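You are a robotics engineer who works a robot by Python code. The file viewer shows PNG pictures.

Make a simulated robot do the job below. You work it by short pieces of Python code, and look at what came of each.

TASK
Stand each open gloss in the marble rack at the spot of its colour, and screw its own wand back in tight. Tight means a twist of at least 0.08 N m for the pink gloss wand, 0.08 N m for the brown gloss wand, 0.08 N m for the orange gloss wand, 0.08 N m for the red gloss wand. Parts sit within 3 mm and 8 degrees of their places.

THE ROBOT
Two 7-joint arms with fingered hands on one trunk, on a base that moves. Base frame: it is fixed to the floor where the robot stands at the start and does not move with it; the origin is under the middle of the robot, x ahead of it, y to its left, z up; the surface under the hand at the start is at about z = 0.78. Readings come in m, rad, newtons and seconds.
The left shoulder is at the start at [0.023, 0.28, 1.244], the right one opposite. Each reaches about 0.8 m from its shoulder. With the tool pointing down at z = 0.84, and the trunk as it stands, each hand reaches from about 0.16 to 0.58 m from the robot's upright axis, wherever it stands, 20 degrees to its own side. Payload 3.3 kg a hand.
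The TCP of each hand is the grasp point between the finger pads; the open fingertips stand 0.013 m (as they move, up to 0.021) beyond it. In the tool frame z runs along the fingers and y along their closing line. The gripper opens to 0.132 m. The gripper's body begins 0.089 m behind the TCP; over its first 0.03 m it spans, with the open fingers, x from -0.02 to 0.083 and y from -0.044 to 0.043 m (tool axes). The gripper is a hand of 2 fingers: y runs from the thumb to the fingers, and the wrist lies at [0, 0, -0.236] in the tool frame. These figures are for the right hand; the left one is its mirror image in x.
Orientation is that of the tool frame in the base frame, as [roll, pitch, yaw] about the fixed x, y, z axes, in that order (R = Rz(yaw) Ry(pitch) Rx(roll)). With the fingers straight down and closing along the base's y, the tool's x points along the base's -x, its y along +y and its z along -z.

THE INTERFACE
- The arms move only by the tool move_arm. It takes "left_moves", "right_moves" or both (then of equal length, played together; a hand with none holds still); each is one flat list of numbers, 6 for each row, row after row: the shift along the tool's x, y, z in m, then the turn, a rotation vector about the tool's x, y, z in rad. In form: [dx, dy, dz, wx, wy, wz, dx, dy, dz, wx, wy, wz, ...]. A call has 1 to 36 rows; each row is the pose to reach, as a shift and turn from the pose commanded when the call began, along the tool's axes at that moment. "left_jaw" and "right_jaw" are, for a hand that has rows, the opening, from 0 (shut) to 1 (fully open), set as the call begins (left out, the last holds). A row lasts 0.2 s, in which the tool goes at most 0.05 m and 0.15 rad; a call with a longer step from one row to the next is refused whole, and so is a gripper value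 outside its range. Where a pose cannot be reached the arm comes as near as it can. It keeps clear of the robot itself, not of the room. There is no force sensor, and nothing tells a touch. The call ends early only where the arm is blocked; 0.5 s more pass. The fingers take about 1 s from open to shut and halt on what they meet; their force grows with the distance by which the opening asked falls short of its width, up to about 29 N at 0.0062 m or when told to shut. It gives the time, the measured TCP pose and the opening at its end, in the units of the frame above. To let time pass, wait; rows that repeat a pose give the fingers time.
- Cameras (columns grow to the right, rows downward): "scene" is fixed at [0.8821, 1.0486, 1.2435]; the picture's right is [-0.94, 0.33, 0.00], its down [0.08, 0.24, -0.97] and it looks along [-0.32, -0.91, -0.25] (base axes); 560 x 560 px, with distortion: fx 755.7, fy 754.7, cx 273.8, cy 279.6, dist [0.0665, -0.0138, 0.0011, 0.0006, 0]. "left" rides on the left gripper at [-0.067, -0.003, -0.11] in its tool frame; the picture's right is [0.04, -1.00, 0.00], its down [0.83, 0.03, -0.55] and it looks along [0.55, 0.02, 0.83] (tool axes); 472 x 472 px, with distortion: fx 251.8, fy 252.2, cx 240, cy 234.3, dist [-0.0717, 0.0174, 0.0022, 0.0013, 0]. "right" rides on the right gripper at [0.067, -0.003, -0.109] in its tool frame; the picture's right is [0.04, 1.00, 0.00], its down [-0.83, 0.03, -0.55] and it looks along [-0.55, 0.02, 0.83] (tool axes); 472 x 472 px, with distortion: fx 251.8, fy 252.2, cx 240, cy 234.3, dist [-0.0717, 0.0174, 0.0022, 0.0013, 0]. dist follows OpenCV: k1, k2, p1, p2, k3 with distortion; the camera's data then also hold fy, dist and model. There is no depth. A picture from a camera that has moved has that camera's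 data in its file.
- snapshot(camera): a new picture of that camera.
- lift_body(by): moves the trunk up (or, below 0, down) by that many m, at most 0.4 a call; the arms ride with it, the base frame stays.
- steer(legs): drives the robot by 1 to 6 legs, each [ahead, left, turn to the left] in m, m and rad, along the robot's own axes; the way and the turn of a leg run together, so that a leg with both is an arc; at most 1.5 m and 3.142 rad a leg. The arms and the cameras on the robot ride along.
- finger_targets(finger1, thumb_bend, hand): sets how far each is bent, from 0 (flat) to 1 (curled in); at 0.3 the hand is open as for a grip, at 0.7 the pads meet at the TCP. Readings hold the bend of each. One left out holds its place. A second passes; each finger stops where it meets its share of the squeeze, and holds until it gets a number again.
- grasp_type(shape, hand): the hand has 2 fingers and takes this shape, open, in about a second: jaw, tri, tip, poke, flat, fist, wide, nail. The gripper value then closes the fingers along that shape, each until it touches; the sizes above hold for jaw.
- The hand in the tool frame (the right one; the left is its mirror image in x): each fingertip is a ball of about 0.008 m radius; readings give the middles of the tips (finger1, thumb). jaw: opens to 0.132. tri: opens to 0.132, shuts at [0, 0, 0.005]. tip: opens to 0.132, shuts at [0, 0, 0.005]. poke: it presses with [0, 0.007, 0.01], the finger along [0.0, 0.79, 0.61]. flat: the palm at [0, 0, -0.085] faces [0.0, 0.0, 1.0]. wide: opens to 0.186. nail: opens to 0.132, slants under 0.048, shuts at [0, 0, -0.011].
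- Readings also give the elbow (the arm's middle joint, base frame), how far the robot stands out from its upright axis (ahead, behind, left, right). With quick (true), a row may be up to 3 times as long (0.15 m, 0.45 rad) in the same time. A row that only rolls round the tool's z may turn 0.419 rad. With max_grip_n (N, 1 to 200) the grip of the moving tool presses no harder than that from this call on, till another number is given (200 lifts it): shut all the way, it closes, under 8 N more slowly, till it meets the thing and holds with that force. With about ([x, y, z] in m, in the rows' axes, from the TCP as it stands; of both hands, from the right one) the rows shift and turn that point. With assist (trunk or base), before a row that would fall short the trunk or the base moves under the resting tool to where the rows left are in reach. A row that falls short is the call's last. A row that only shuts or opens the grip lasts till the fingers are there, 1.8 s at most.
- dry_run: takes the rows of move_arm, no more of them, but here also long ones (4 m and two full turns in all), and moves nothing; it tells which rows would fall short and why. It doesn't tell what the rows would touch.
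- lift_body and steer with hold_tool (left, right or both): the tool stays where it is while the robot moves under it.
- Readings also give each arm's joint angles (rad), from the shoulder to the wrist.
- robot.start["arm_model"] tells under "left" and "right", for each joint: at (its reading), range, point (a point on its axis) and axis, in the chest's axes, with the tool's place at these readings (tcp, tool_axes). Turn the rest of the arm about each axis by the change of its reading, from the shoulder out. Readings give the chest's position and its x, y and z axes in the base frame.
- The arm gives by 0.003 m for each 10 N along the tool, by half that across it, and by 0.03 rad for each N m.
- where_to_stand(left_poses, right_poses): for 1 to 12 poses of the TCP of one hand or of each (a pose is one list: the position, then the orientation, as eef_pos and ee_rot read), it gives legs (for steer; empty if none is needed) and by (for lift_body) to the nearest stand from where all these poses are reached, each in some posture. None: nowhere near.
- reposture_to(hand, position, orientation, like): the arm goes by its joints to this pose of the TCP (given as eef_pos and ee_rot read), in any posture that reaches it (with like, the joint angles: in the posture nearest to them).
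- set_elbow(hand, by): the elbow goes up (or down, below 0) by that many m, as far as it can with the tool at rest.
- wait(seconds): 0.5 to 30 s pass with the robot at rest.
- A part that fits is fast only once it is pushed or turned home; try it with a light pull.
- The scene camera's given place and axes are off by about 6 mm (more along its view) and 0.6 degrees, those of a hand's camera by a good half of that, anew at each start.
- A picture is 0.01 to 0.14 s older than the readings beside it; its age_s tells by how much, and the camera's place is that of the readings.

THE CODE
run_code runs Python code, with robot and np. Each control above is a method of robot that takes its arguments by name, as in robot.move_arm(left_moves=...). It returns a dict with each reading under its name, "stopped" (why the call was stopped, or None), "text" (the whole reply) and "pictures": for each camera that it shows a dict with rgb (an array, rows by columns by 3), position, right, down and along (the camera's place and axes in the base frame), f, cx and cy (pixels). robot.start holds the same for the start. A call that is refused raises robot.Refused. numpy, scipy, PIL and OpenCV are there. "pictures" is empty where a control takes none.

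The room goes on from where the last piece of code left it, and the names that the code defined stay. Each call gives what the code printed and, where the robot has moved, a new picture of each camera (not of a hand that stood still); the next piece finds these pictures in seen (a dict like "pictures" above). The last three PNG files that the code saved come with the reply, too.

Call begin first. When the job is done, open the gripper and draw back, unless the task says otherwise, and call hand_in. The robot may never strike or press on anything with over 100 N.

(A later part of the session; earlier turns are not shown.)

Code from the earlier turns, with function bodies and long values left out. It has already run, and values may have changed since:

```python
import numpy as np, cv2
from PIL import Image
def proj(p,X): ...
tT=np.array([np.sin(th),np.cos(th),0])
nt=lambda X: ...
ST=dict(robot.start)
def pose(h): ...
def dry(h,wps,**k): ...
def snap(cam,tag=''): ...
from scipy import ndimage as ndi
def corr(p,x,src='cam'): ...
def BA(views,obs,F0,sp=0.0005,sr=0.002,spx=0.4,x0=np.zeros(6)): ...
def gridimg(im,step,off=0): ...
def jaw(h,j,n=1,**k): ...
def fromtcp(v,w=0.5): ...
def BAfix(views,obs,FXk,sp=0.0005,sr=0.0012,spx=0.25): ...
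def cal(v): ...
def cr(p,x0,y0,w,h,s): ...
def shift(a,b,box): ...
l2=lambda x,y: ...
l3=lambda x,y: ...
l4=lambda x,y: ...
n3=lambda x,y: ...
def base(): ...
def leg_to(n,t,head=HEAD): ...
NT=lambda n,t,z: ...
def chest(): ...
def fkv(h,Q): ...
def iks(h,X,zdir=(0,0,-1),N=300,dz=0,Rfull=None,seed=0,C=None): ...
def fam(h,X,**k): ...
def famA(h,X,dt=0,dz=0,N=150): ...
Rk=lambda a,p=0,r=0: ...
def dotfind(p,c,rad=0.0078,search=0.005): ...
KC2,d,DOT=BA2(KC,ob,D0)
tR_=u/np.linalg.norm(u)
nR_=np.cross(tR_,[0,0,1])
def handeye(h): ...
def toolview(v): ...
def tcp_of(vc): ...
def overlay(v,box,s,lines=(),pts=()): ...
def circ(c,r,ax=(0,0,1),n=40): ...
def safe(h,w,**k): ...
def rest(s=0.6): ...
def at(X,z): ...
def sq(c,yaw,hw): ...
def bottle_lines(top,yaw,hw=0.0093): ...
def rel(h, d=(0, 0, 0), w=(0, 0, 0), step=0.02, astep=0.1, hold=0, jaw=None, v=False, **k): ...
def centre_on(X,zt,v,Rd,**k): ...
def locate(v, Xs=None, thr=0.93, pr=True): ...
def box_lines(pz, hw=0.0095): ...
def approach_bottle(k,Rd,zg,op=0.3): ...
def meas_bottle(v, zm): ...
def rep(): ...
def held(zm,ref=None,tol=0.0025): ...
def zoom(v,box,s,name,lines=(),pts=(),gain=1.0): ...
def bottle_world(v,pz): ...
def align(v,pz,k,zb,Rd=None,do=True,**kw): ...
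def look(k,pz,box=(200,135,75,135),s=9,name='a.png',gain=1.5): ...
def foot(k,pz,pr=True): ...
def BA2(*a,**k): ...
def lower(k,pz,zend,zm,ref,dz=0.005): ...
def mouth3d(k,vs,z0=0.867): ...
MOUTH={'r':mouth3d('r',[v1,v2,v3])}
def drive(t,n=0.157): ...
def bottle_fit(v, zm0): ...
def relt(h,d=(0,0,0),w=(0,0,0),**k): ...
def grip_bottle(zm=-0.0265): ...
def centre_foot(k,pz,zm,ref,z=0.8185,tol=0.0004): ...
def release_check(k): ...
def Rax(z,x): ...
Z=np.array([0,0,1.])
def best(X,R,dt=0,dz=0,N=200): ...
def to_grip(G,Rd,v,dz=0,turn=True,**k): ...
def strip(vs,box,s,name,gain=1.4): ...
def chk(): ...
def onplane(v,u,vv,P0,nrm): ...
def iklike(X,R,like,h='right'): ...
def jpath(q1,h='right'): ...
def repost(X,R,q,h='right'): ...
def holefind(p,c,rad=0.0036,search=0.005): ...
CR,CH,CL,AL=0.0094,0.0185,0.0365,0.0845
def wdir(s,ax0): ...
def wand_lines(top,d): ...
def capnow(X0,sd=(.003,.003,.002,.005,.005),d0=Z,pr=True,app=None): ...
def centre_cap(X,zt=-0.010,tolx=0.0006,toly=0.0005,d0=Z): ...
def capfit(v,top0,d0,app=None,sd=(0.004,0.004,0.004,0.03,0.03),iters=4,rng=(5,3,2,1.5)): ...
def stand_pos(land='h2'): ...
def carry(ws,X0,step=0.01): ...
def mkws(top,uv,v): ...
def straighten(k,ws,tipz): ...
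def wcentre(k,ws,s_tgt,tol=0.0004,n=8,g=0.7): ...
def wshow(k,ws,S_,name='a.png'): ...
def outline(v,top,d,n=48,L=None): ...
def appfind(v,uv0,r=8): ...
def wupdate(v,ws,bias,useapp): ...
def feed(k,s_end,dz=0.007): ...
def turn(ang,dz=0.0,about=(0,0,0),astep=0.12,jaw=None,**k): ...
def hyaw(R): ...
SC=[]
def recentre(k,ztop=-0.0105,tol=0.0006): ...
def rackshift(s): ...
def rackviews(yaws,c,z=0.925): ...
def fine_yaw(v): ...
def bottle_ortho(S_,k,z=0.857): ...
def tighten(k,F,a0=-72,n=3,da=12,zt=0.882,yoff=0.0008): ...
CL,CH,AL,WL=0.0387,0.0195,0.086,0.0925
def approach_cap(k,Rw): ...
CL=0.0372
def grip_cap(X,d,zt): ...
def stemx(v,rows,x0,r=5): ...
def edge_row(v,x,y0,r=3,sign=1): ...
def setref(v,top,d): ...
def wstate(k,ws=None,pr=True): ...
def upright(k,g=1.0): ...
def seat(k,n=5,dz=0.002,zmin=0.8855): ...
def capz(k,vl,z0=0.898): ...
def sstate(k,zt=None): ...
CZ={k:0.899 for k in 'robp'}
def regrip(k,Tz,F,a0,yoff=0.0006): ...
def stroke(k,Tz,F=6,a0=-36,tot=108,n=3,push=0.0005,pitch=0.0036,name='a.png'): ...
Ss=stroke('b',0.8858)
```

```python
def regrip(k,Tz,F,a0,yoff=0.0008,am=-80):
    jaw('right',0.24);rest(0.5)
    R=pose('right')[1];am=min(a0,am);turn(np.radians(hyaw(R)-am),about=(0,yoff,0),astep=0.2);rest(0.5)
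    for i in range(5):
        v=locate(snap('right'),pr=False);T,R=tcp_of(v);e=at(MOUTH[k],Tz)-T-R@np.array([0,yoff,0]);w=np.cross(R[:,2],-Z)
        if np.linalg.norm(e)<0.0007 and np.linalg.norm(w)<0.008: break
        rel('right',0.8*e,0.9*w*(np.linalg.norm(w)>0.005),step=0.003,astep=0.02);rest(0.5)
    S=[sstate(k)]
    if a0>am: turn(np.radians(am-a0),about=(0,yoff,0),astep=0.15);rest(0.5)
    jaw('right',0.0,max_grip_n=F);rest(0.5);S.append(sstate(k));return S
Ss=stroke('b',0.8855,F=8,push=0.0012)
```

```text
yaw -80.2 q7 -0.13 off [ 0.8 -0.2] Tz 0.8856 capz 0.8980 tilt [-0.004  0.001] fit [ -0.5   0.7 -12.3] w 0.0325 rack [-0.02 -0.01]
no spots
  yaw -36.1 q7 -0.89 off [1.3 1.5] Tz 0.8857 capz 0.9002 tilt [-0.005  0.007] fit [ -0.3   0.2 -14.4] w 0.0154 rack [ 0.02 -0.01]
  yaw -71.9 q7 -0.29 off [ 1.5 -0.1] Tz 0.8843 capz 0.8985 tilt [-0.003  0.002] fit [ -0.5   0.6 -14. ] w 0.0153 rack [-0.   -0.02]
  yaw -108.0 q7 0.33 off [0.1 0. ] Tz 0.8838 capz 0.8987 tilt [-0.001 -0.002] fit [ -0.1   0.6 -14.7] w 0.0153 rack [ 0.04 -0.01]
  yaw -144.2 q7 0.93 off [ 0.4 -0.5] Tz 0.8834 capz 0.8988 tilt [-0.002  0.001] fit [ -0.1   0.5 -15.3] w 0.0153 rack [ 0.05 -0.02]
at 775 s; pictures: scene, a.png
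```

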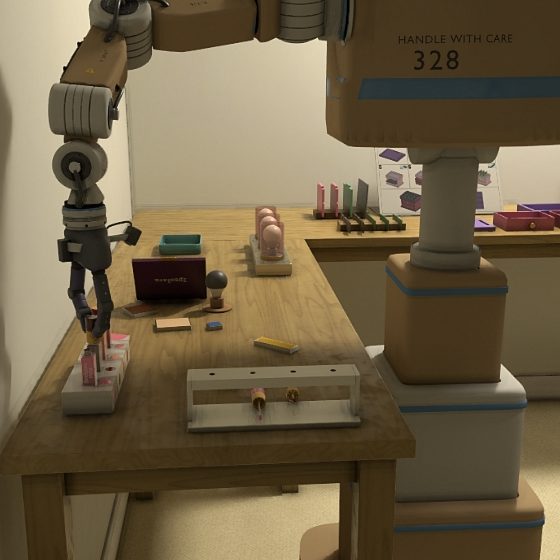

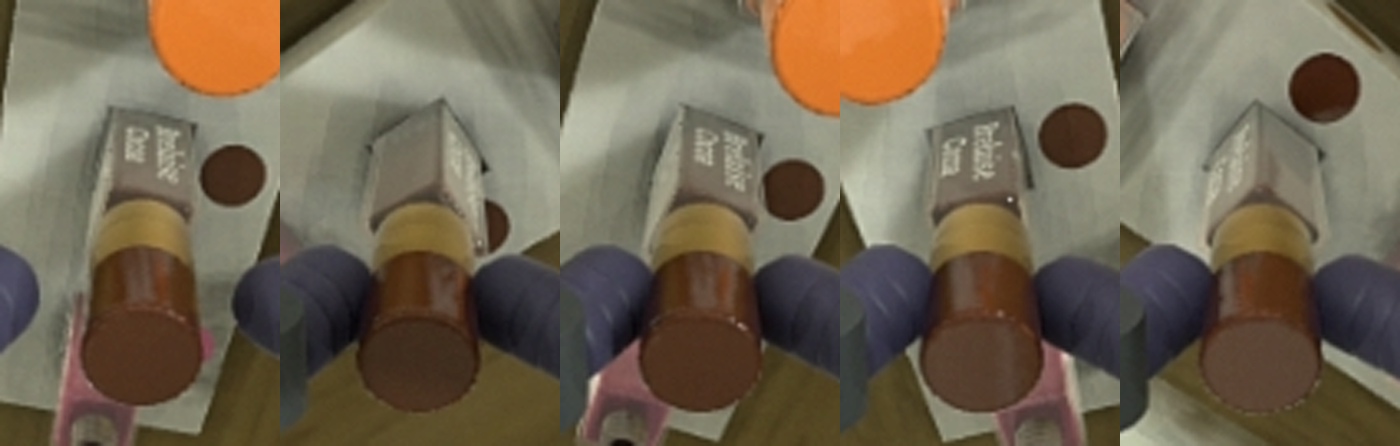

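```python
jaw('right',0.24);rest(0.5);turn(np.radians(-54),about=(0,0.0008,0),astep=0.2);rest(0.5);S=sstate('b')
n=len(SC);print(n)
idx=[-19,-16,-11,-6,-1]
Image.fromarray(np.clip(np.hstack([cr(SC[i],80,300,30,70,9) for i in idx])*1.6,0,255).astype(np.uint8)).save('a.png')
zoom(S['vl'],(195,90,90,175),6,'b.png',[circ(at(MOUTH[k],z),CR) for k in 'ob' for z in (0.896,0.896-CH,0.896-CL)],gain=1.3)
```

```text
yaw -90.2 q7 0.03 off [0.6 0.7] Tz 0.8828 capz 0.8973 tilt [0.003 0.002] fit [  0.5   0.5 -14.4] w 0.0319 rack [ 0.05 -0.01]
48
at 779 s; pictures: scene, right, a.png, b.png
```

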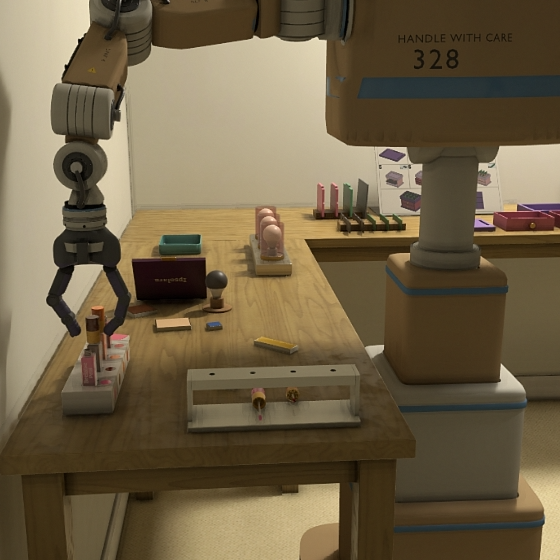

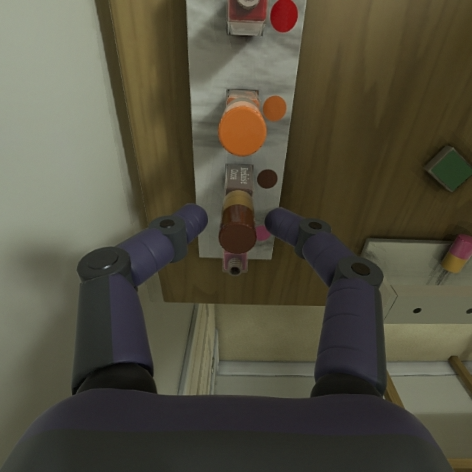

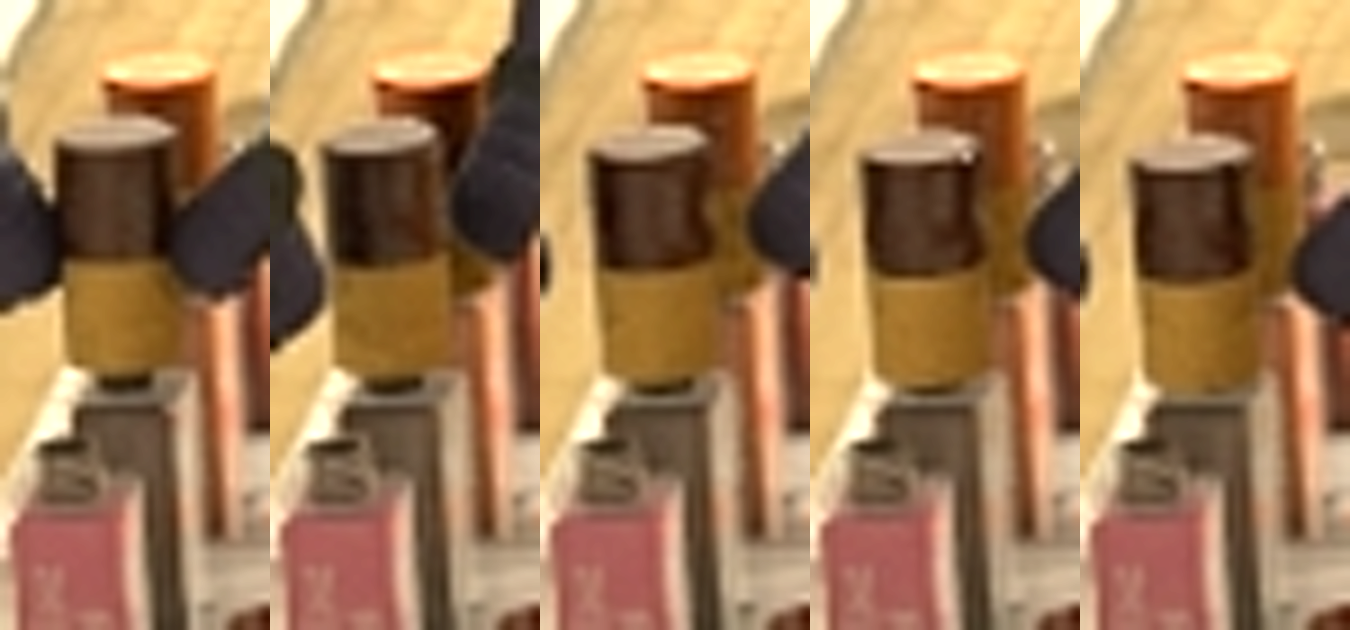

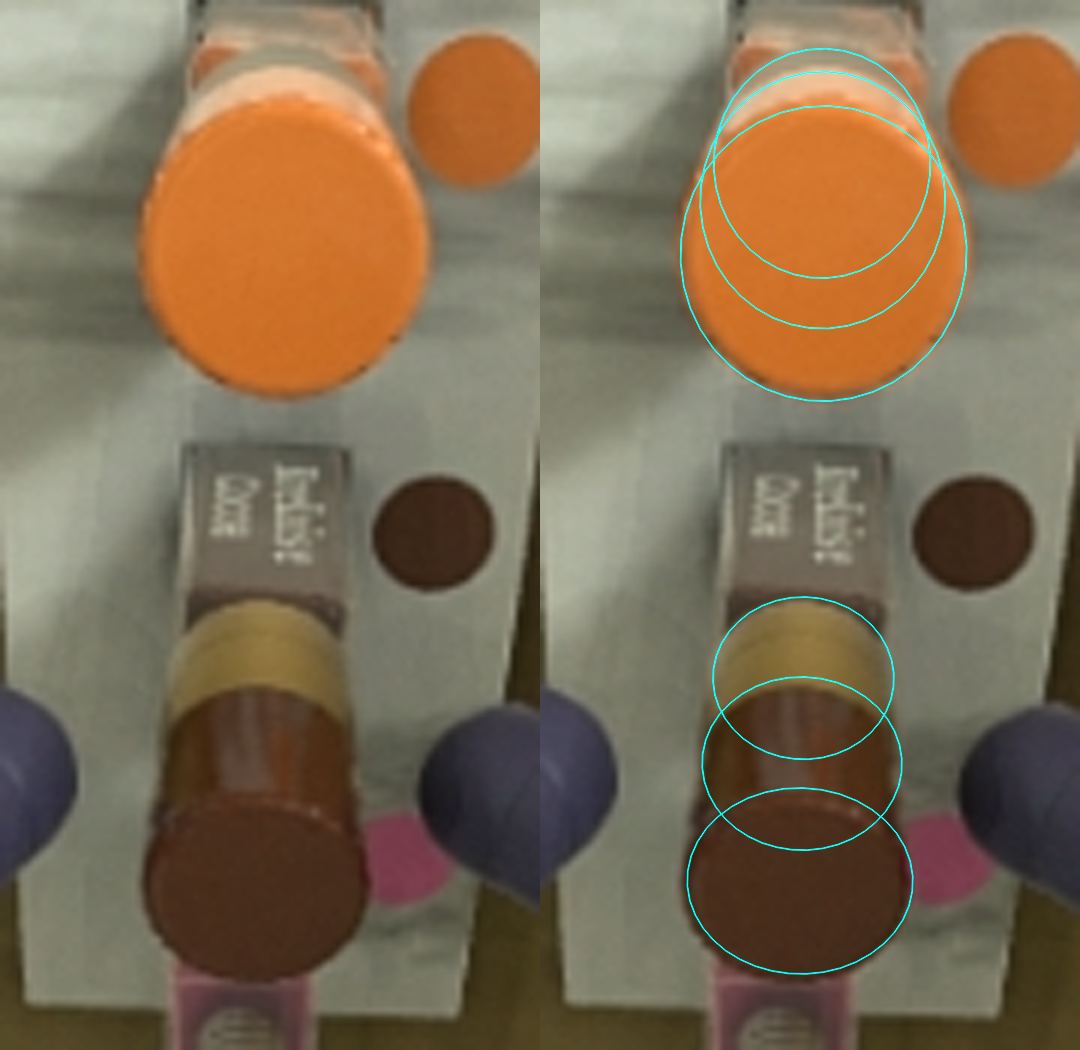

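```python
def brow(s,x,y0,r=4):
    f=np.asarray(s['rgb']).astype(float)[...,1];ys=np.arange(y0-r,y0+r+.01,.1)
    p=lambda dy:np.mean([ndi.map_coordinates(f,[ys+dy,np.full_like(ys,x+dx)],order=1) for dx in(-2,-1,0,1,2)],0)
    g=(p(.7)-p(-.7));w=np.clip(g-0.6*g.max(),0,None);return round((w*ys).sum()/max(w.sum(),1e-6),2)
print([brow(SC[i],93,330) for i in idx])
def creep(k,Tz,F,a0,n,da=12,pitch=0.0036,bx=None):
    S=regrip(k,Tz,F,a0);r0=rackshift(SC[-2]);y0=fine_yaw(S[-1]['v']);log=[]
    for i in range(n):
        turn(np.radians(da),pitch*da/360,(0,0.0008,0),astep=0.06);rest(0.5);S.append(sstate(k))
        dv=proj(toolview(S[1]['v']),S[-1]['X'])-proj(toolview(S[1]['v']),S[1]['X']);y=fine_yaw(S[-1]['v'])
        print('      dv',np.round(dv,2),'yaw %.2f step %.2f'%(y,y0-y),'' if bx is None else brow(SC[-1],*bx));y0=y
        if np.linalg.norm(dv)>2.6 or np.abs(rackshift(SC[-1])-r0).max()>0.3: print('cap or rack shifted');break
    jaw('right',0.24);rest(0.6);S.append(sstate(k));print('spring %.2f'%(y0-fine_yaw(S[-1]['v'])),'' if bx is None else brow(SC[-1],*bx))
    strip([s['v'] for s in S[-8:]],(205,140,62,120),3,'a.png');return S
Ss=creep('b',0.8835,9,-56,6,bx=(93,331))
```

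```text
[np.float64(328.8), np.float64(329.26), np.float64(329.69), np.float64(330.46), np.float64(331.07)]
  yaw -79.8 q7 -0.15 off [0.9 0.1] Tz 0.8831 capz 0.8971 tilt [ 0.    -0.001] fit [ -0.3   0.8 -13.9] w 0.0319 rack [ 0.03 -0.  ]
no spots
  yaw -56.1 q7 -0.56 off [0.9 0.7] Tz 0.8823 capz 0.8970 tilt [-0.005  0.003] fit [ -0.1   0.4 -14.6] w 0.0156 rack [ 0.05 -0.03]
no spots
  yaw -67.8 q7 -0.37 off [0.7 0.7] Tz 0.8832 capz 0.8985 tilt [-0.007  0.002] fit [  0.3   0.7 -15.3] w 0.0156 rack [ 0.04 -0.03]
      dv [0.45 0.16] yaw nan step nan 330.94
  yaw -79.8 q7 -0.15 off [0.1 0.4] Tz 0.8818 capz 0.8971 tilt [0.001 0.007] fit [  0.2   0.7 -15.2] w 0.0156 rack [-0.   -0.03]
      dv [0.51 0.16] yaw nan step nan 331.18
  yaw -91.6 q7 0.07 off [0.5 1. ] Tz 0.8826 capz 0.8988 tilt [0.002 0.001] fit [  0.7   0.6 -16. ] w 0.0156 rack [-0.01 -0.01]
      dv [0.45 0.26] yaw -91.61 step nan 331.41
  yaw -103.7 q7 0.27 off [0.2 1.2] Tz 0.8837 capz 0.9001 tilt [0.001 0.003] fit [  0.9   0.7 -16.1] w 0.0155 rack [-0.03 -0.01]
      dv [0.6 0.2] yaw -103.68 step 12.07 330.38
  yaw -115.7 q7 0.47 off [0.6 0.4] Tz 0.8823 capz 0.8981 tilt [-0.     0.003] fit [  0.5   0.7 -15.7] w 0.0151 rack [-0.02 -0.02]
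      dv [0.51 0.38] yaw nan step nan 331.46
  yaw -127.8 q7 0.67 off [-0.3  0.6] Tz 0.8826 capz 0.8982 tilt [-0.004 -0.   ] fit [  0.7   1.2 -15.5] w 0.0141 rack [-0.02 -0.02]
      dv [ 1.66 -0.22] yaw -127.69 step nan 331.19
  yaw -127.8 q7 0.67 off [-0.4  0.7] Tz 0.8827 capz 0.8973 tilt [-0.004 -0.   ] fit [  0.1  -1.2 -14.5] w 0.0309 rack [-0.02 -0.  ]
spring 0.01 331.44
at 799 s; pictures: scene, right, a.png
```

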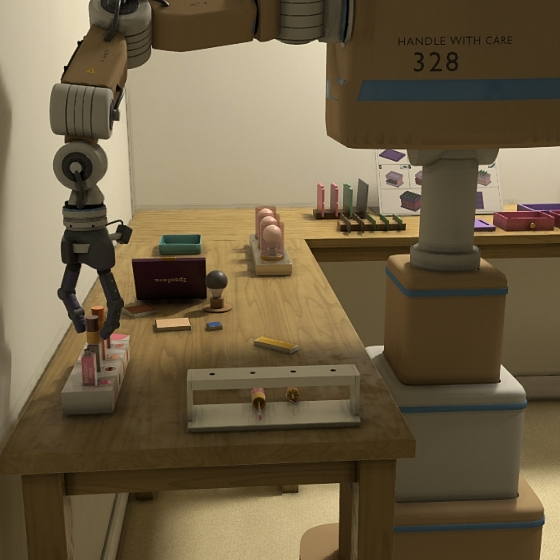

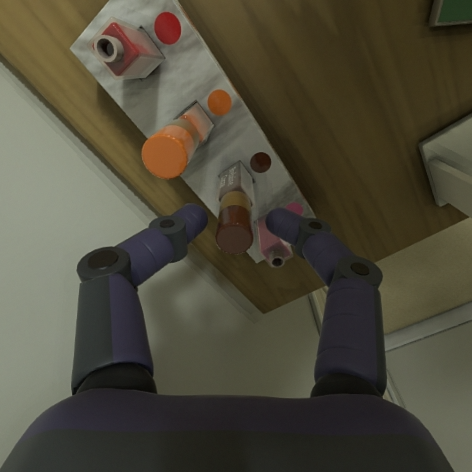

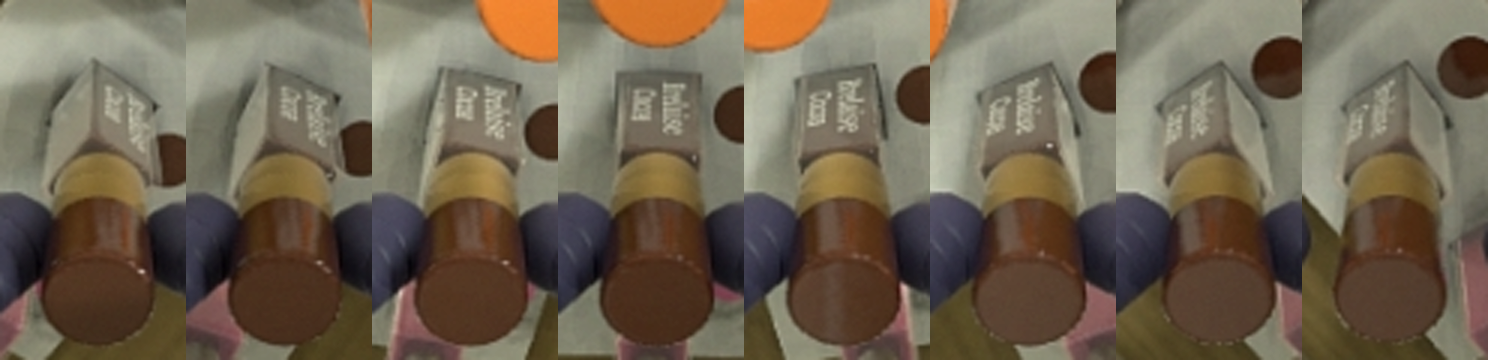

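```python
def fine_yaw(v,thr=0.93):
    v=cal(v);ob=[]
    for k in 'robp':
        try: uv,q,X=dotfind(v,DOT[k],search=0.008)
        except Exception: continue
        if q>thr: ob.append((k,X))
    if len(ob)<2: return np.nan
    a=np.array([x for _,x in ob]);b=np.array([DOT[k] for k,_ in ob]);a-=a.mean(0);b-=b.mean(0)
    dth=np.arctan2((a[:,0]*b[:,1]-a[:,1]*b[:,0]).sum(),(a[:,:2]*b[:,:2]).sum());return hyaw(tcp_of(v)[1])+np.degrees(dth)
Ss=creep('b',0.8830,10,-66,5,da=14,bx=(93,331))
```

```text
  yaw -80.2 q7 -0.13 off [ 0.5 -0.2] Tz 0.8827 capz 0.8963 tilt [0.004 0.001] fit [ -0.4   0.1 -13.5] w 0.0309 rack [-0.   -0.01]
no spots
  yaw -66.0 q7 -0.37 off [0.9 0.1] Tz 0.8836 capz 0.8973 tilt [ 0.    -0.002] fit [ -0.1  -0.5 -13.6] w 0.0143 rack [-0.01 -0.02]
  yaw -80.0 q7 -0.13 off [0.3 0.5] Tz 0.8828 capz 0.8972 tilt [0.005 0.001] fit [  0.3  -0.6 -14.3] w 0.0142 rack [ 0.04 -0.02]
      dv [-0.19  0.02] yaw -79.87 step nan 331.5
  yaw -93.9 q7 0.09 off [0.2 0.7] Tz 0.8827 capz 0.8973 tilt [0.001 0.   ] fit [  0.4  -0.6 -14.5] w 0.0143 rack [ 0.05 -0.01]
      dv [-0.15  0.09] yaw -93.93 step 14.06 331.51
  yaw -108.1 q7 0.33 off [-0.5 -0. ] Tz 0.8837 capz 0.8971 tilt [0.003 0.001] fit [ -0.3  -0.5 -13.3] w 0.0143 rack [-0.   -0.02]
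      dv [0.04 0.03] yaw -108.03 step 14.10 330.58
  yaw -122.0 q7 0.56 off [-0.3  0.2] Tz 0.8830 capz 0.8967 tilt [0.002 0.002] fit [ -0.2  -0.6 -13.7] w 0.0143 rack [-0.03 -0.  ]
      dv [-0.12  0.21] yaw -121.83 step 13.80 331.49
  yaw -135.8 q7 0.81 off [-0.1  0.9] Tz 0.8829 capz 0.8976 tilt [0.002 0.004] fit [  0.3  -0.1 -14.7] w 0.0143 rack [ 0.03 -0.02]
      dv [0.86 0.54] yaw -135.82 step 13.99 331.55
  yaw -135.8 q7 0.81 off [-0.1  0.9] Tz 0.8830 capz 0.8970 tilt [0.002 0.004] fit [  0.4  -0.7 -13.9] w 0.0323 rack [ 0.   -0.02]
spring 0.02 331.63
at 820 s; pictures: scene, right, a.png
```

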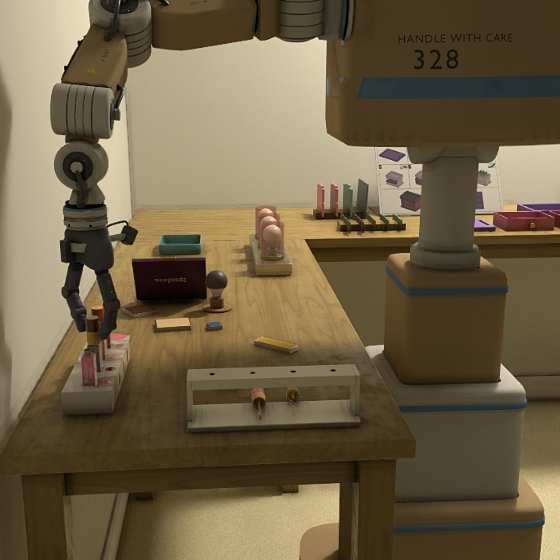

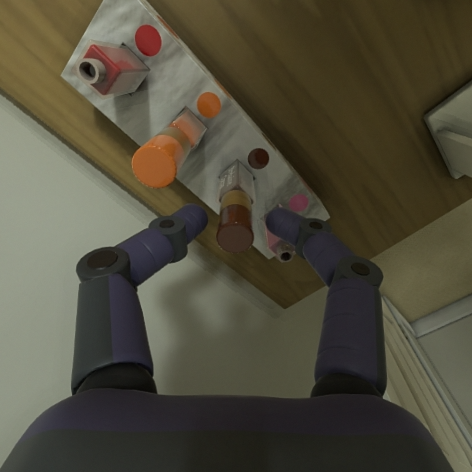

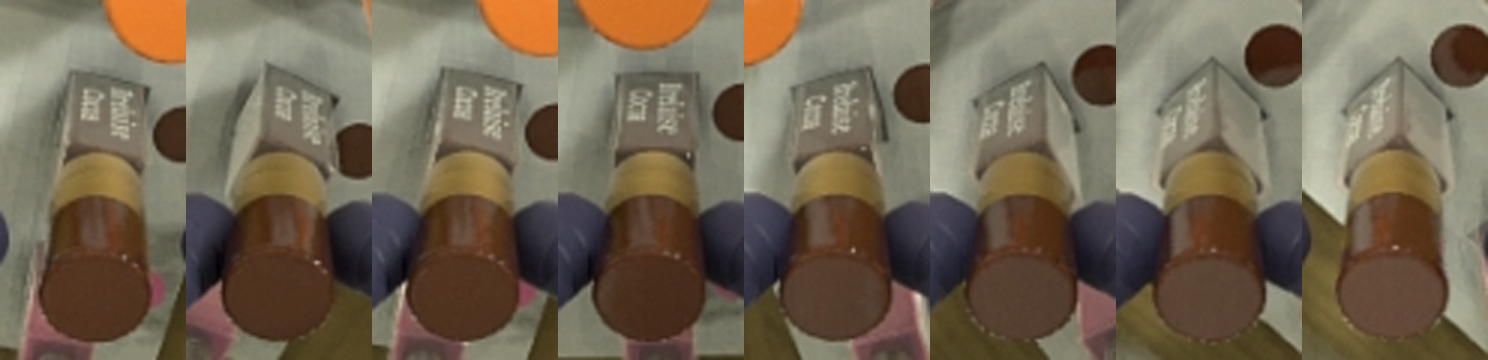

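```python
Ss=creep('b',0.8825,12,-70,5,da=13,bx=(93,331))
```

```text
yaw -80.3 q7 -0.15 off [0.4 0.6] Tz 0.8824 capz 0.8961 tilt [-0.002 -0.   ] fit [  0.4   0.2 -13.5] w 0.0323 rack [ 0.03 -0.01]
  yaw -70.4 q7 -0.31 off [-0.2  0. ] Tz 0.8822 capz 0.8969 tilt [ 0.002 -0.003] fit [  0.2  -1.3 -14.7] w 0.0164 rack [ 0.02 -0.03]
  yaw -83.0 q7 -0.11 off [ 1.6 -0.4] Tz 0.8820 capz 0.8952 tilt [-0.002  0.   ] fit [ -0.6  -1.4 -13.3] w 0.0164 rack [-0.   -0.01]
      dv [-0.28 -0.28] yaw -82.96 step nan 330.6
  yaw -96.4 q7 0.14 off [ 0.8 -0.1] Tz 0.8818 capz 0.8959 tilt [0.    0.001] fit [ -0.2  -1.3 -14.1] w 0.0163 rack [-0.05 -0.01]
      dv [ 0.02 -0.07] yaw -96.44 step 13.49 330.87
  yaw -109.3 q7 0.36 off [ 0.2 -1. ] Tz 0.8821 capz 0.8948 tilt [0.    0.004] fit [ -1.1  -1.1 -12.8] w 0.016 rack [ 0.01 -0.02]
      dv [ 0.37 -0.09] yaw -109.23 step 12.78 330.56
  yaw -122.0 q7 0.57 off [ 0.  -1.1] Tz 0.8817 capz 0.8938 tilt [-0.001 -0.   ] fit [ -1.6  -0.8 -12.1] w 0.016 rack [-0.01 -0.02]
      dv [ 0.94 -0.03] yaw -121.76 step 12.54 330.58
  yaw -134.8 q7 0.79 off [ 0.9 -1.3] Tz 0.8819 capz 0.8964 tilt [-0.002 -0.001] fit [ -2.   -0.8 -14.5] w 0.016 rack [-0.05 -0.01]
      dv [0.88 3.54] yaw -134.85 step 13.08 331.27
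cap or rack shifted
  yaw -135.3 q7 0.79 off [ 1.2 -1. ] Tz 0.8821 capz 0.8963 tilt [-0.001 -0.001] fit [  0.    2.2 -14.1] w 0.0327 rack [ 0.02 -0.03]
spring 0.45 332.21
at 839 s; pictures: scene, a.png
```

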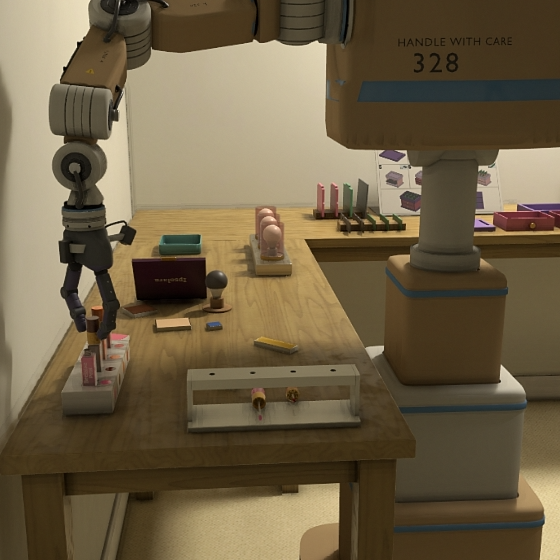

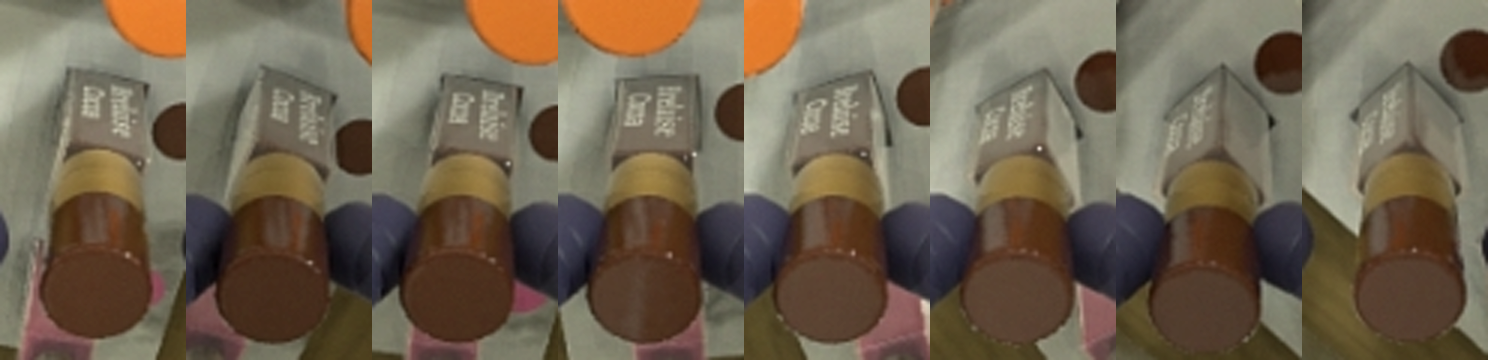

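```python
Ss=creep('b',0.8820,12,-78,3,da=9,pitch=0.0,bx=(93,332))
```

```text
yaw -79.9 q7 -0.12 off [0.5 0.7] Tz 0.8817 capz 0.8964 tilt [0.    0.003] fit [  0.3   1.  -14.5] w 0.0327 rack [ 0.01 -0.01]
  yaw -78.1 q7 -0.15 off [-0.   0.9] Tz 0.8818 capz 0.8967 tilt [0.006 0.   ] fit [  0.8   0.2 -14.8] w 0.0152 rack [-0.01 -0.02]
  yaw -87.0 q7 -0.00 off [-0.2  0.8] Tz 0.8825 capz 0.8976 tilt [0.004 0.004] fit [  0.6   0.1 -14.9] w 0.0153 rack [-0.05 -0.  ]
      dv [-0.31  0.43] yaw -86.97 step nan 330.69
  yaw -95.9 q7 0.14 off [-0.4  0.6] Tz 0.8822 capz 0.8972 tilt [0.002 0.   ] fit [  0.5  -0.2 -14.9] w 0.0156 rack [ 0.   -0.02]
      dv [-0.97  0.57] yaw -95.89 step 8.92 330.7
  yaw -104.8 q7 0.29 off [-0.4  1. ] Tz 0.8820 capz 0.8933 tilt [-0.001 -0.002] fit [  1.1  -0.  -11.6] w 0.0155 rack [-0.05 -0.01]
      dv [-0.36 -4.23] yaw -104.79 step 8.90 330.49
cap or rack shifted
  yaw -104.9 q7 0.29 off [-0.5  0.7] Tz 0.8821 capz 0.8970 tilt [-0.001 -0.003] fit [  0.3  -1.  -14.7] w 0.0328 rack [-0.06 -0.02]
spring 0.15 332.17
at 855 s; pictures: scene, right, a.png
```

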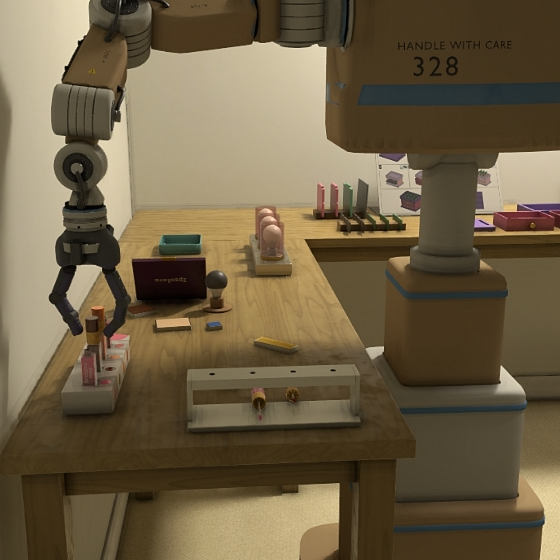

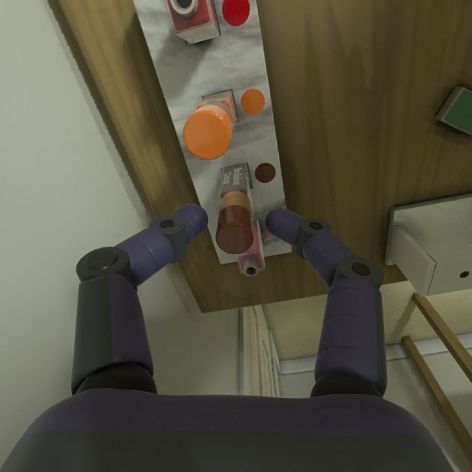

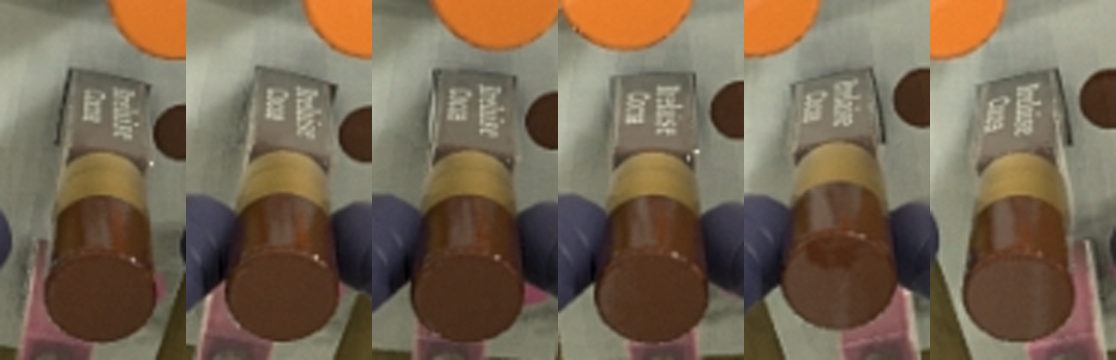

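```python
def creep(k,Tz,F,a0,n,da=12,pitch=0.0036,bx=None,lim=2.6):
    S=regrip(k,Tz,F,a0,am=-78);r0=rackshift(SC[-2]);y0=fine_yaw(S[-1]['v'],0.9);ys=[y0]
    for i in range(n):
        turn(np.radians(da),pitch*da/360,(0,0.0005,0),astep=0.06);rest(0.5);S.append(sstate(k))
        dv=proj(toolview(S[1]['v']),S[-1]['X'])-proj(toolview(S[1]['v']),S[1]['X']);y=fine_yaw(S[-1]['v'],0.9)
        print('      dv',np.round(dv,2),'yaw %.2f step %.2f'%(y,y0-y),'q7',ST['right_joint angles'][6],'tips',np.round(np.ravel(ST['right_fingertips'])*1e3,1));y0=y
        if np.linalg.norm(dv)>lim or np.abs(rackshift(SC[-1])-r0).max()>0.3: print('cap or rack shifted');break
    jaw('right',0.24);rest(0.6);S.append(sstate(k));print('spring %.2f'%(y0-fine_yaw(S[-1]['v'],0.9)),'q7',ST['right_joint angles'][6],'' if bx is None else brow(SC[-1],*bx))
    strip([s['v'] for s in S[-8:]],(205,140,62,120),3.4,'a.png');return S
Ss=creep('b',0.8820,18,-80,4,da=9,pitch=0.0,bx=(93,332))
```

```text
yaw -80.2 q7 -0.13 off [0.5 0.6] Tz 0.8820 capz 0.8962 tilt [-0.  0.] fit [  0.3  -0.  -14. ] w 0.0328 rack [-0.04 -0.  ]
  yaw -80.2 q7 -0.13 off [0.4 0.6] Tz 0.8820 capz 0.8971 tilt [-0. -0.] fit [  0.3   0.4 -15. ] w 0.0165 rack [-0.05 -0.02]
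  yaw -88.7 q7 0.01 off [0.3 0.5] Tz 0.8821 capz 0.8972 tilt [ 0.002 -0.002] fit [  0.3   0.3 -14.9] w 0.0164 rack [ 0.01 -0.01]
      dv [-0.27 -0.14] yaw -88.71 step 8.61 q7 0.014 tips [ -0.1  15.    4.3  -0.2 -14.1   3.8]
  yaw -97.5 q7 0.16 off [-0.   0.6] Tz 0.8823 capz 0.8974 tilt [0. 0.] fit [  0.4   0.1 -14.9] w 0.0158 rack [-0.01 -0.01]
      dv [-0.71 -0.36] yaw -97.42 step 8.71 q7 0.159 tips [  0.6  14.2   3.5  -0.5 -15.2   4.6]
  yaw -107.0 q7 0.33 off [-0.3  0.7] Tz 0.8829 capz 0.8936 tilt [ 0.004 -0.001] fit [  0.9  -0.1 -10.8] w 0.0153 rack [-0.06  0.  ]
      dv [-0.84 -5.8 ] yaw -106.98 step 9.56 q7 0.325 tips [  0.6  14.2   3.5   0.3 -14.3   3.2]
cap or rack shifted
  yaw -107.2 q7 0.33 off [-0.5  0.8] Tz 0.8835 capz 0.8970 tilt [ 0.006 -0.001] fit [  0.3  -1.4 -13.3] w 0.0332 rack [ 0.01 -0.02]
spring 0.22 q7 0.328 332.1
at 866 s; pictures: scene, a.png
```

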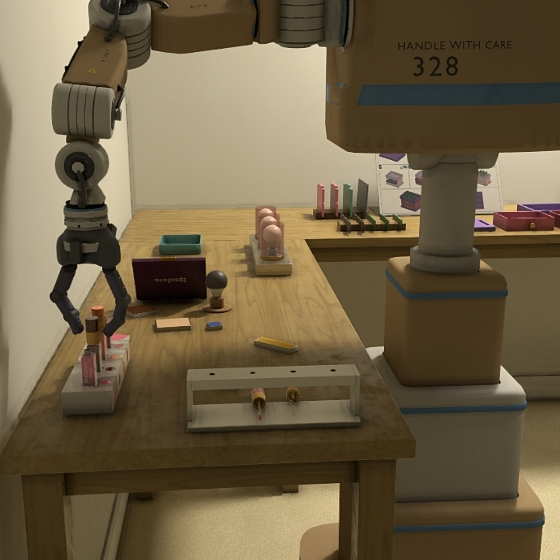

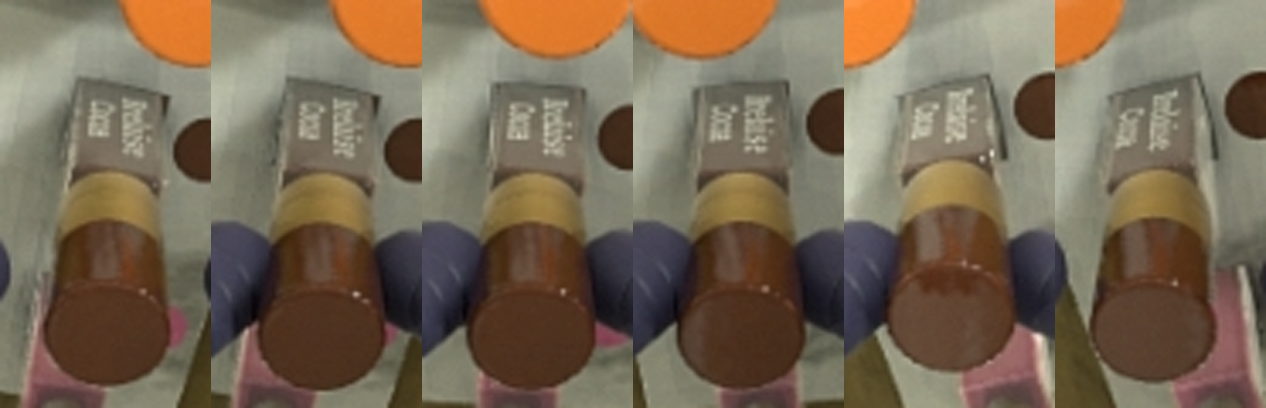

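```python
rel('right',(0,0,0.075),step=0.012);rest(0.5)
v=snap('right');print(nt(pose('right')[0]))
LV=[]
safe('right',[(NT(0.64,0.22,0.96),Rk(-90)),(NT(0.50,0.26,0.93),Rk(-90))],step=0.02,jaw=0.5);rest(0.7)
LV.append(cal(snap('right')))
Image.fromarray(np.asarray(LV[-1]['rgb'])).resize((944,944),Image.LANCZOS).save('a.png')
```

```text
[0.7597 0.1869 0.9597]
right [0.5508 0.1142 0.9296] [ 3.14   0.002 -1.831] w 0.0647 q [ 1.51  0.88 -1.91  1.83 -1.2  -0.14  0.93]  perr(mm) [-0.7 -1.8 -0.4] rerr [0.002 0.001 0.005]
at 873 s; pictures: scene, right, a.png
```

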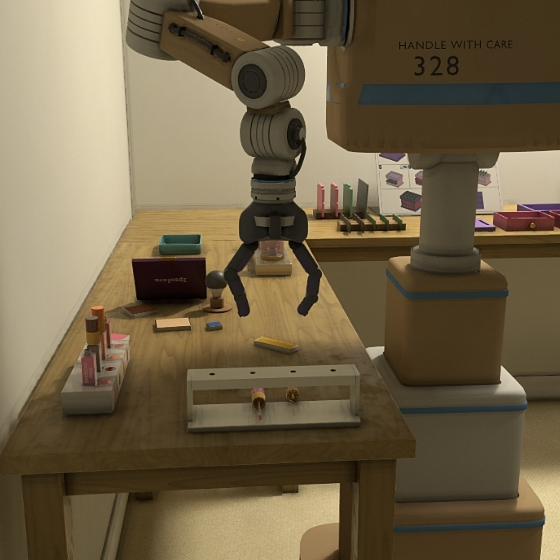

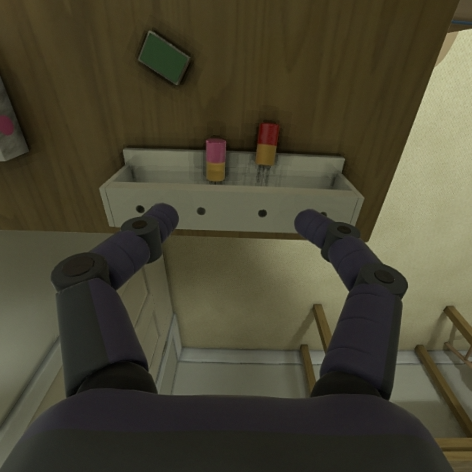

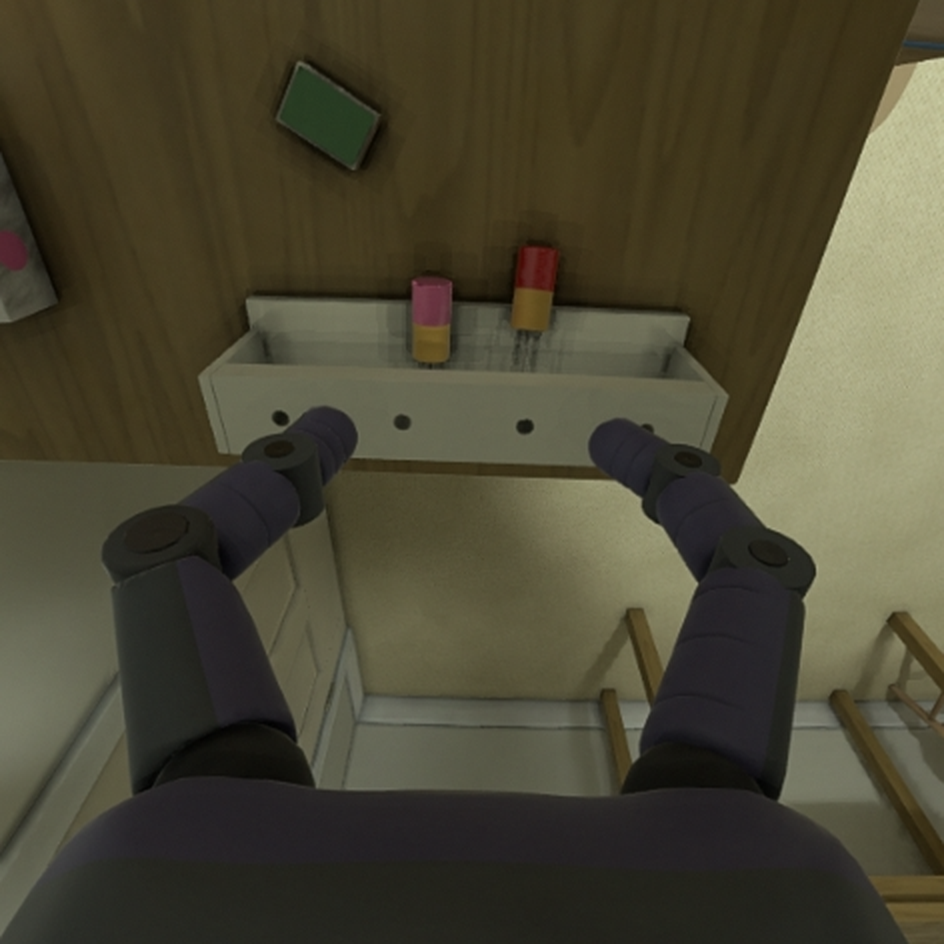

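```python
safe('right',[(NT(0.52,0.225,0.92),Rk(0)),(NT(0.52,0.22,0.875),Rk(0))],step=0.02,jaw=0.6);rest(0.7)
LV.append(cal(snap('right')))
print(dry('right',[(NT(0.545,0.215,0.875),Rk(0,-0.55))]))
print(nt(Rk(0,-0.55)[:,2]),nt(Rk(90,np.pi/4)[:,2]),nt(Rk(90,np.pi/4)[:,0]))
Image.fromarray(np.asarray(LV[-1]['rgb'])).resize((944,944),Image.LANCZOS).save('a.png')
```

```text
right [0.5609 0.0749 0.8744] [ 3.14   0.002 -0.273] w 0.0768 q [ 1.44  0.92 -2.1   1.82 -0.96 -0.23 -0.71]  perr(mm) [ 0.9  2.8 -0.6] rerr [-0.001  0.002 -0.008]
every row is in reach
right fingertips at the last pose, as now bent (base frame): [[0.568, 0.014, 0.87], [0.594, 0.106, 0.871]]
[-0.5227 -0.0036 -0.8525] [-0.0049  0.7071 -0.7071] [-0.0049  0.7071  0.7071]
at 878 s; pictures: scene, right, a.png
```

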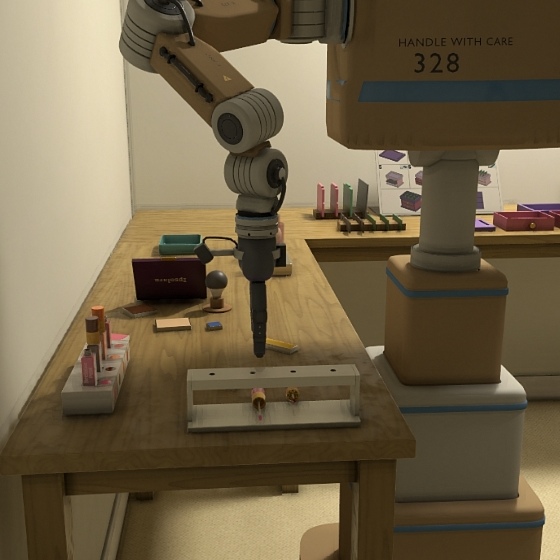

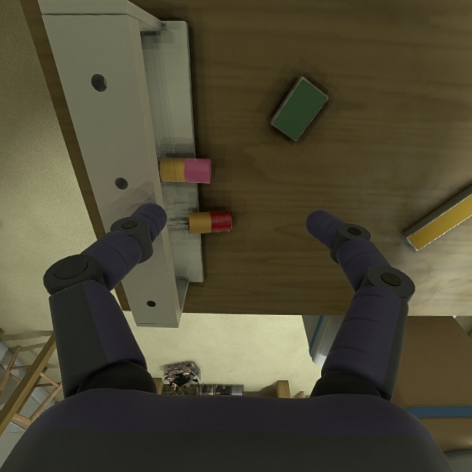

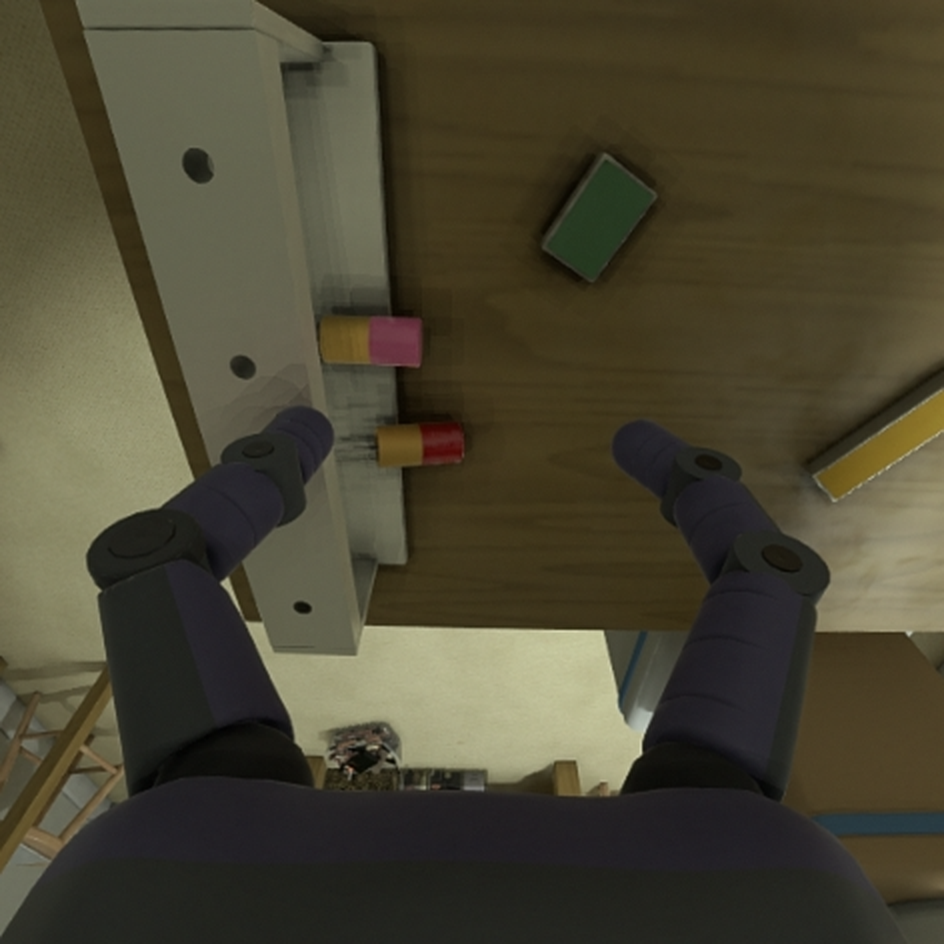

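```python
safe('right',[(NT(0.55,0.215,0.875),Rk(0,-0.55))],step=0.02);rest(0.7)
LV.append(cal(snap('right')))
safe('right',[(NT(0.50,0.215,0.885),Rk(0,0.0)),(NT(0.46,0.215,0.875),Rk(0,0.5))],step=0.02);rest(0.7)
LV.append(cal(snap('right')))
Image.fromarray(np.hstack([np.asarray(x['rgb']) for x in LV[-2:]])).resize((1416,708),Image.LANCZOS).save('a.png')
for X,R in [(NT(0.476,0.243,0.792),Rk(90,np.pi/4)),(NT(0.52,0.26,0.796),Rk(90,np.pi/4))]:
    print(dry('right',[(NT(0.5,0.2,0.93),Rk(0)),(NT(0.5,0.2,0.93),Rk(90)),(X+[0,0,0.1]-0.05*tT,R),(X,R)]))
```

```text
right [0.5893 0.0561 0.8746] [-3.14   0.549 -0.258] w 0.0768 q [ 1.28  1.18 -2.07  1.45 -0.62  0.5  -1.24]  perr(mm) [ 1.7 -3.1 -0.4] rerr [ 0.001 -0.001  0.007]
right [0.4962 0.0841 0.8754] [ 3.142 -0.504 -0.266] w 0.0768 q [ 1.4   0.15 -2.26  1.66 -1.39 -0.24  0.04]  perr(mm) [-4.7  0.7  0.4] rerr [-0.001 -0.004 -0.   ]
right hand would fall short: row 8, 9, 10 (row 8: joint 7 at its end (1 is at the shoulder); short by 0.014 m and 0.262 rad; another posture of the arm reaches the last pose; with assist the robot looks for a place from which the rows are in reach)
right fingertips at the last pose, as now bent (base frame): [[0.573, 0.098, 0.788], [0.481, 0.122, 0.789]]
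right hand would fall short: row 8, 9, 10 (row 8: joint 7 at its end (1 is at the shoulder); short by 0.012 m and 0.244 rad; another posture of the arm reaches the last pose; with assist the robot looks for a place from which the rows are in reach)
right fingertips at the last pose, as now bent (base frame): [[0.62, 0.102, 0.792], [0.528, 0.127, 0.793]]
at 883 s; pictures: scene, right, a.png
```

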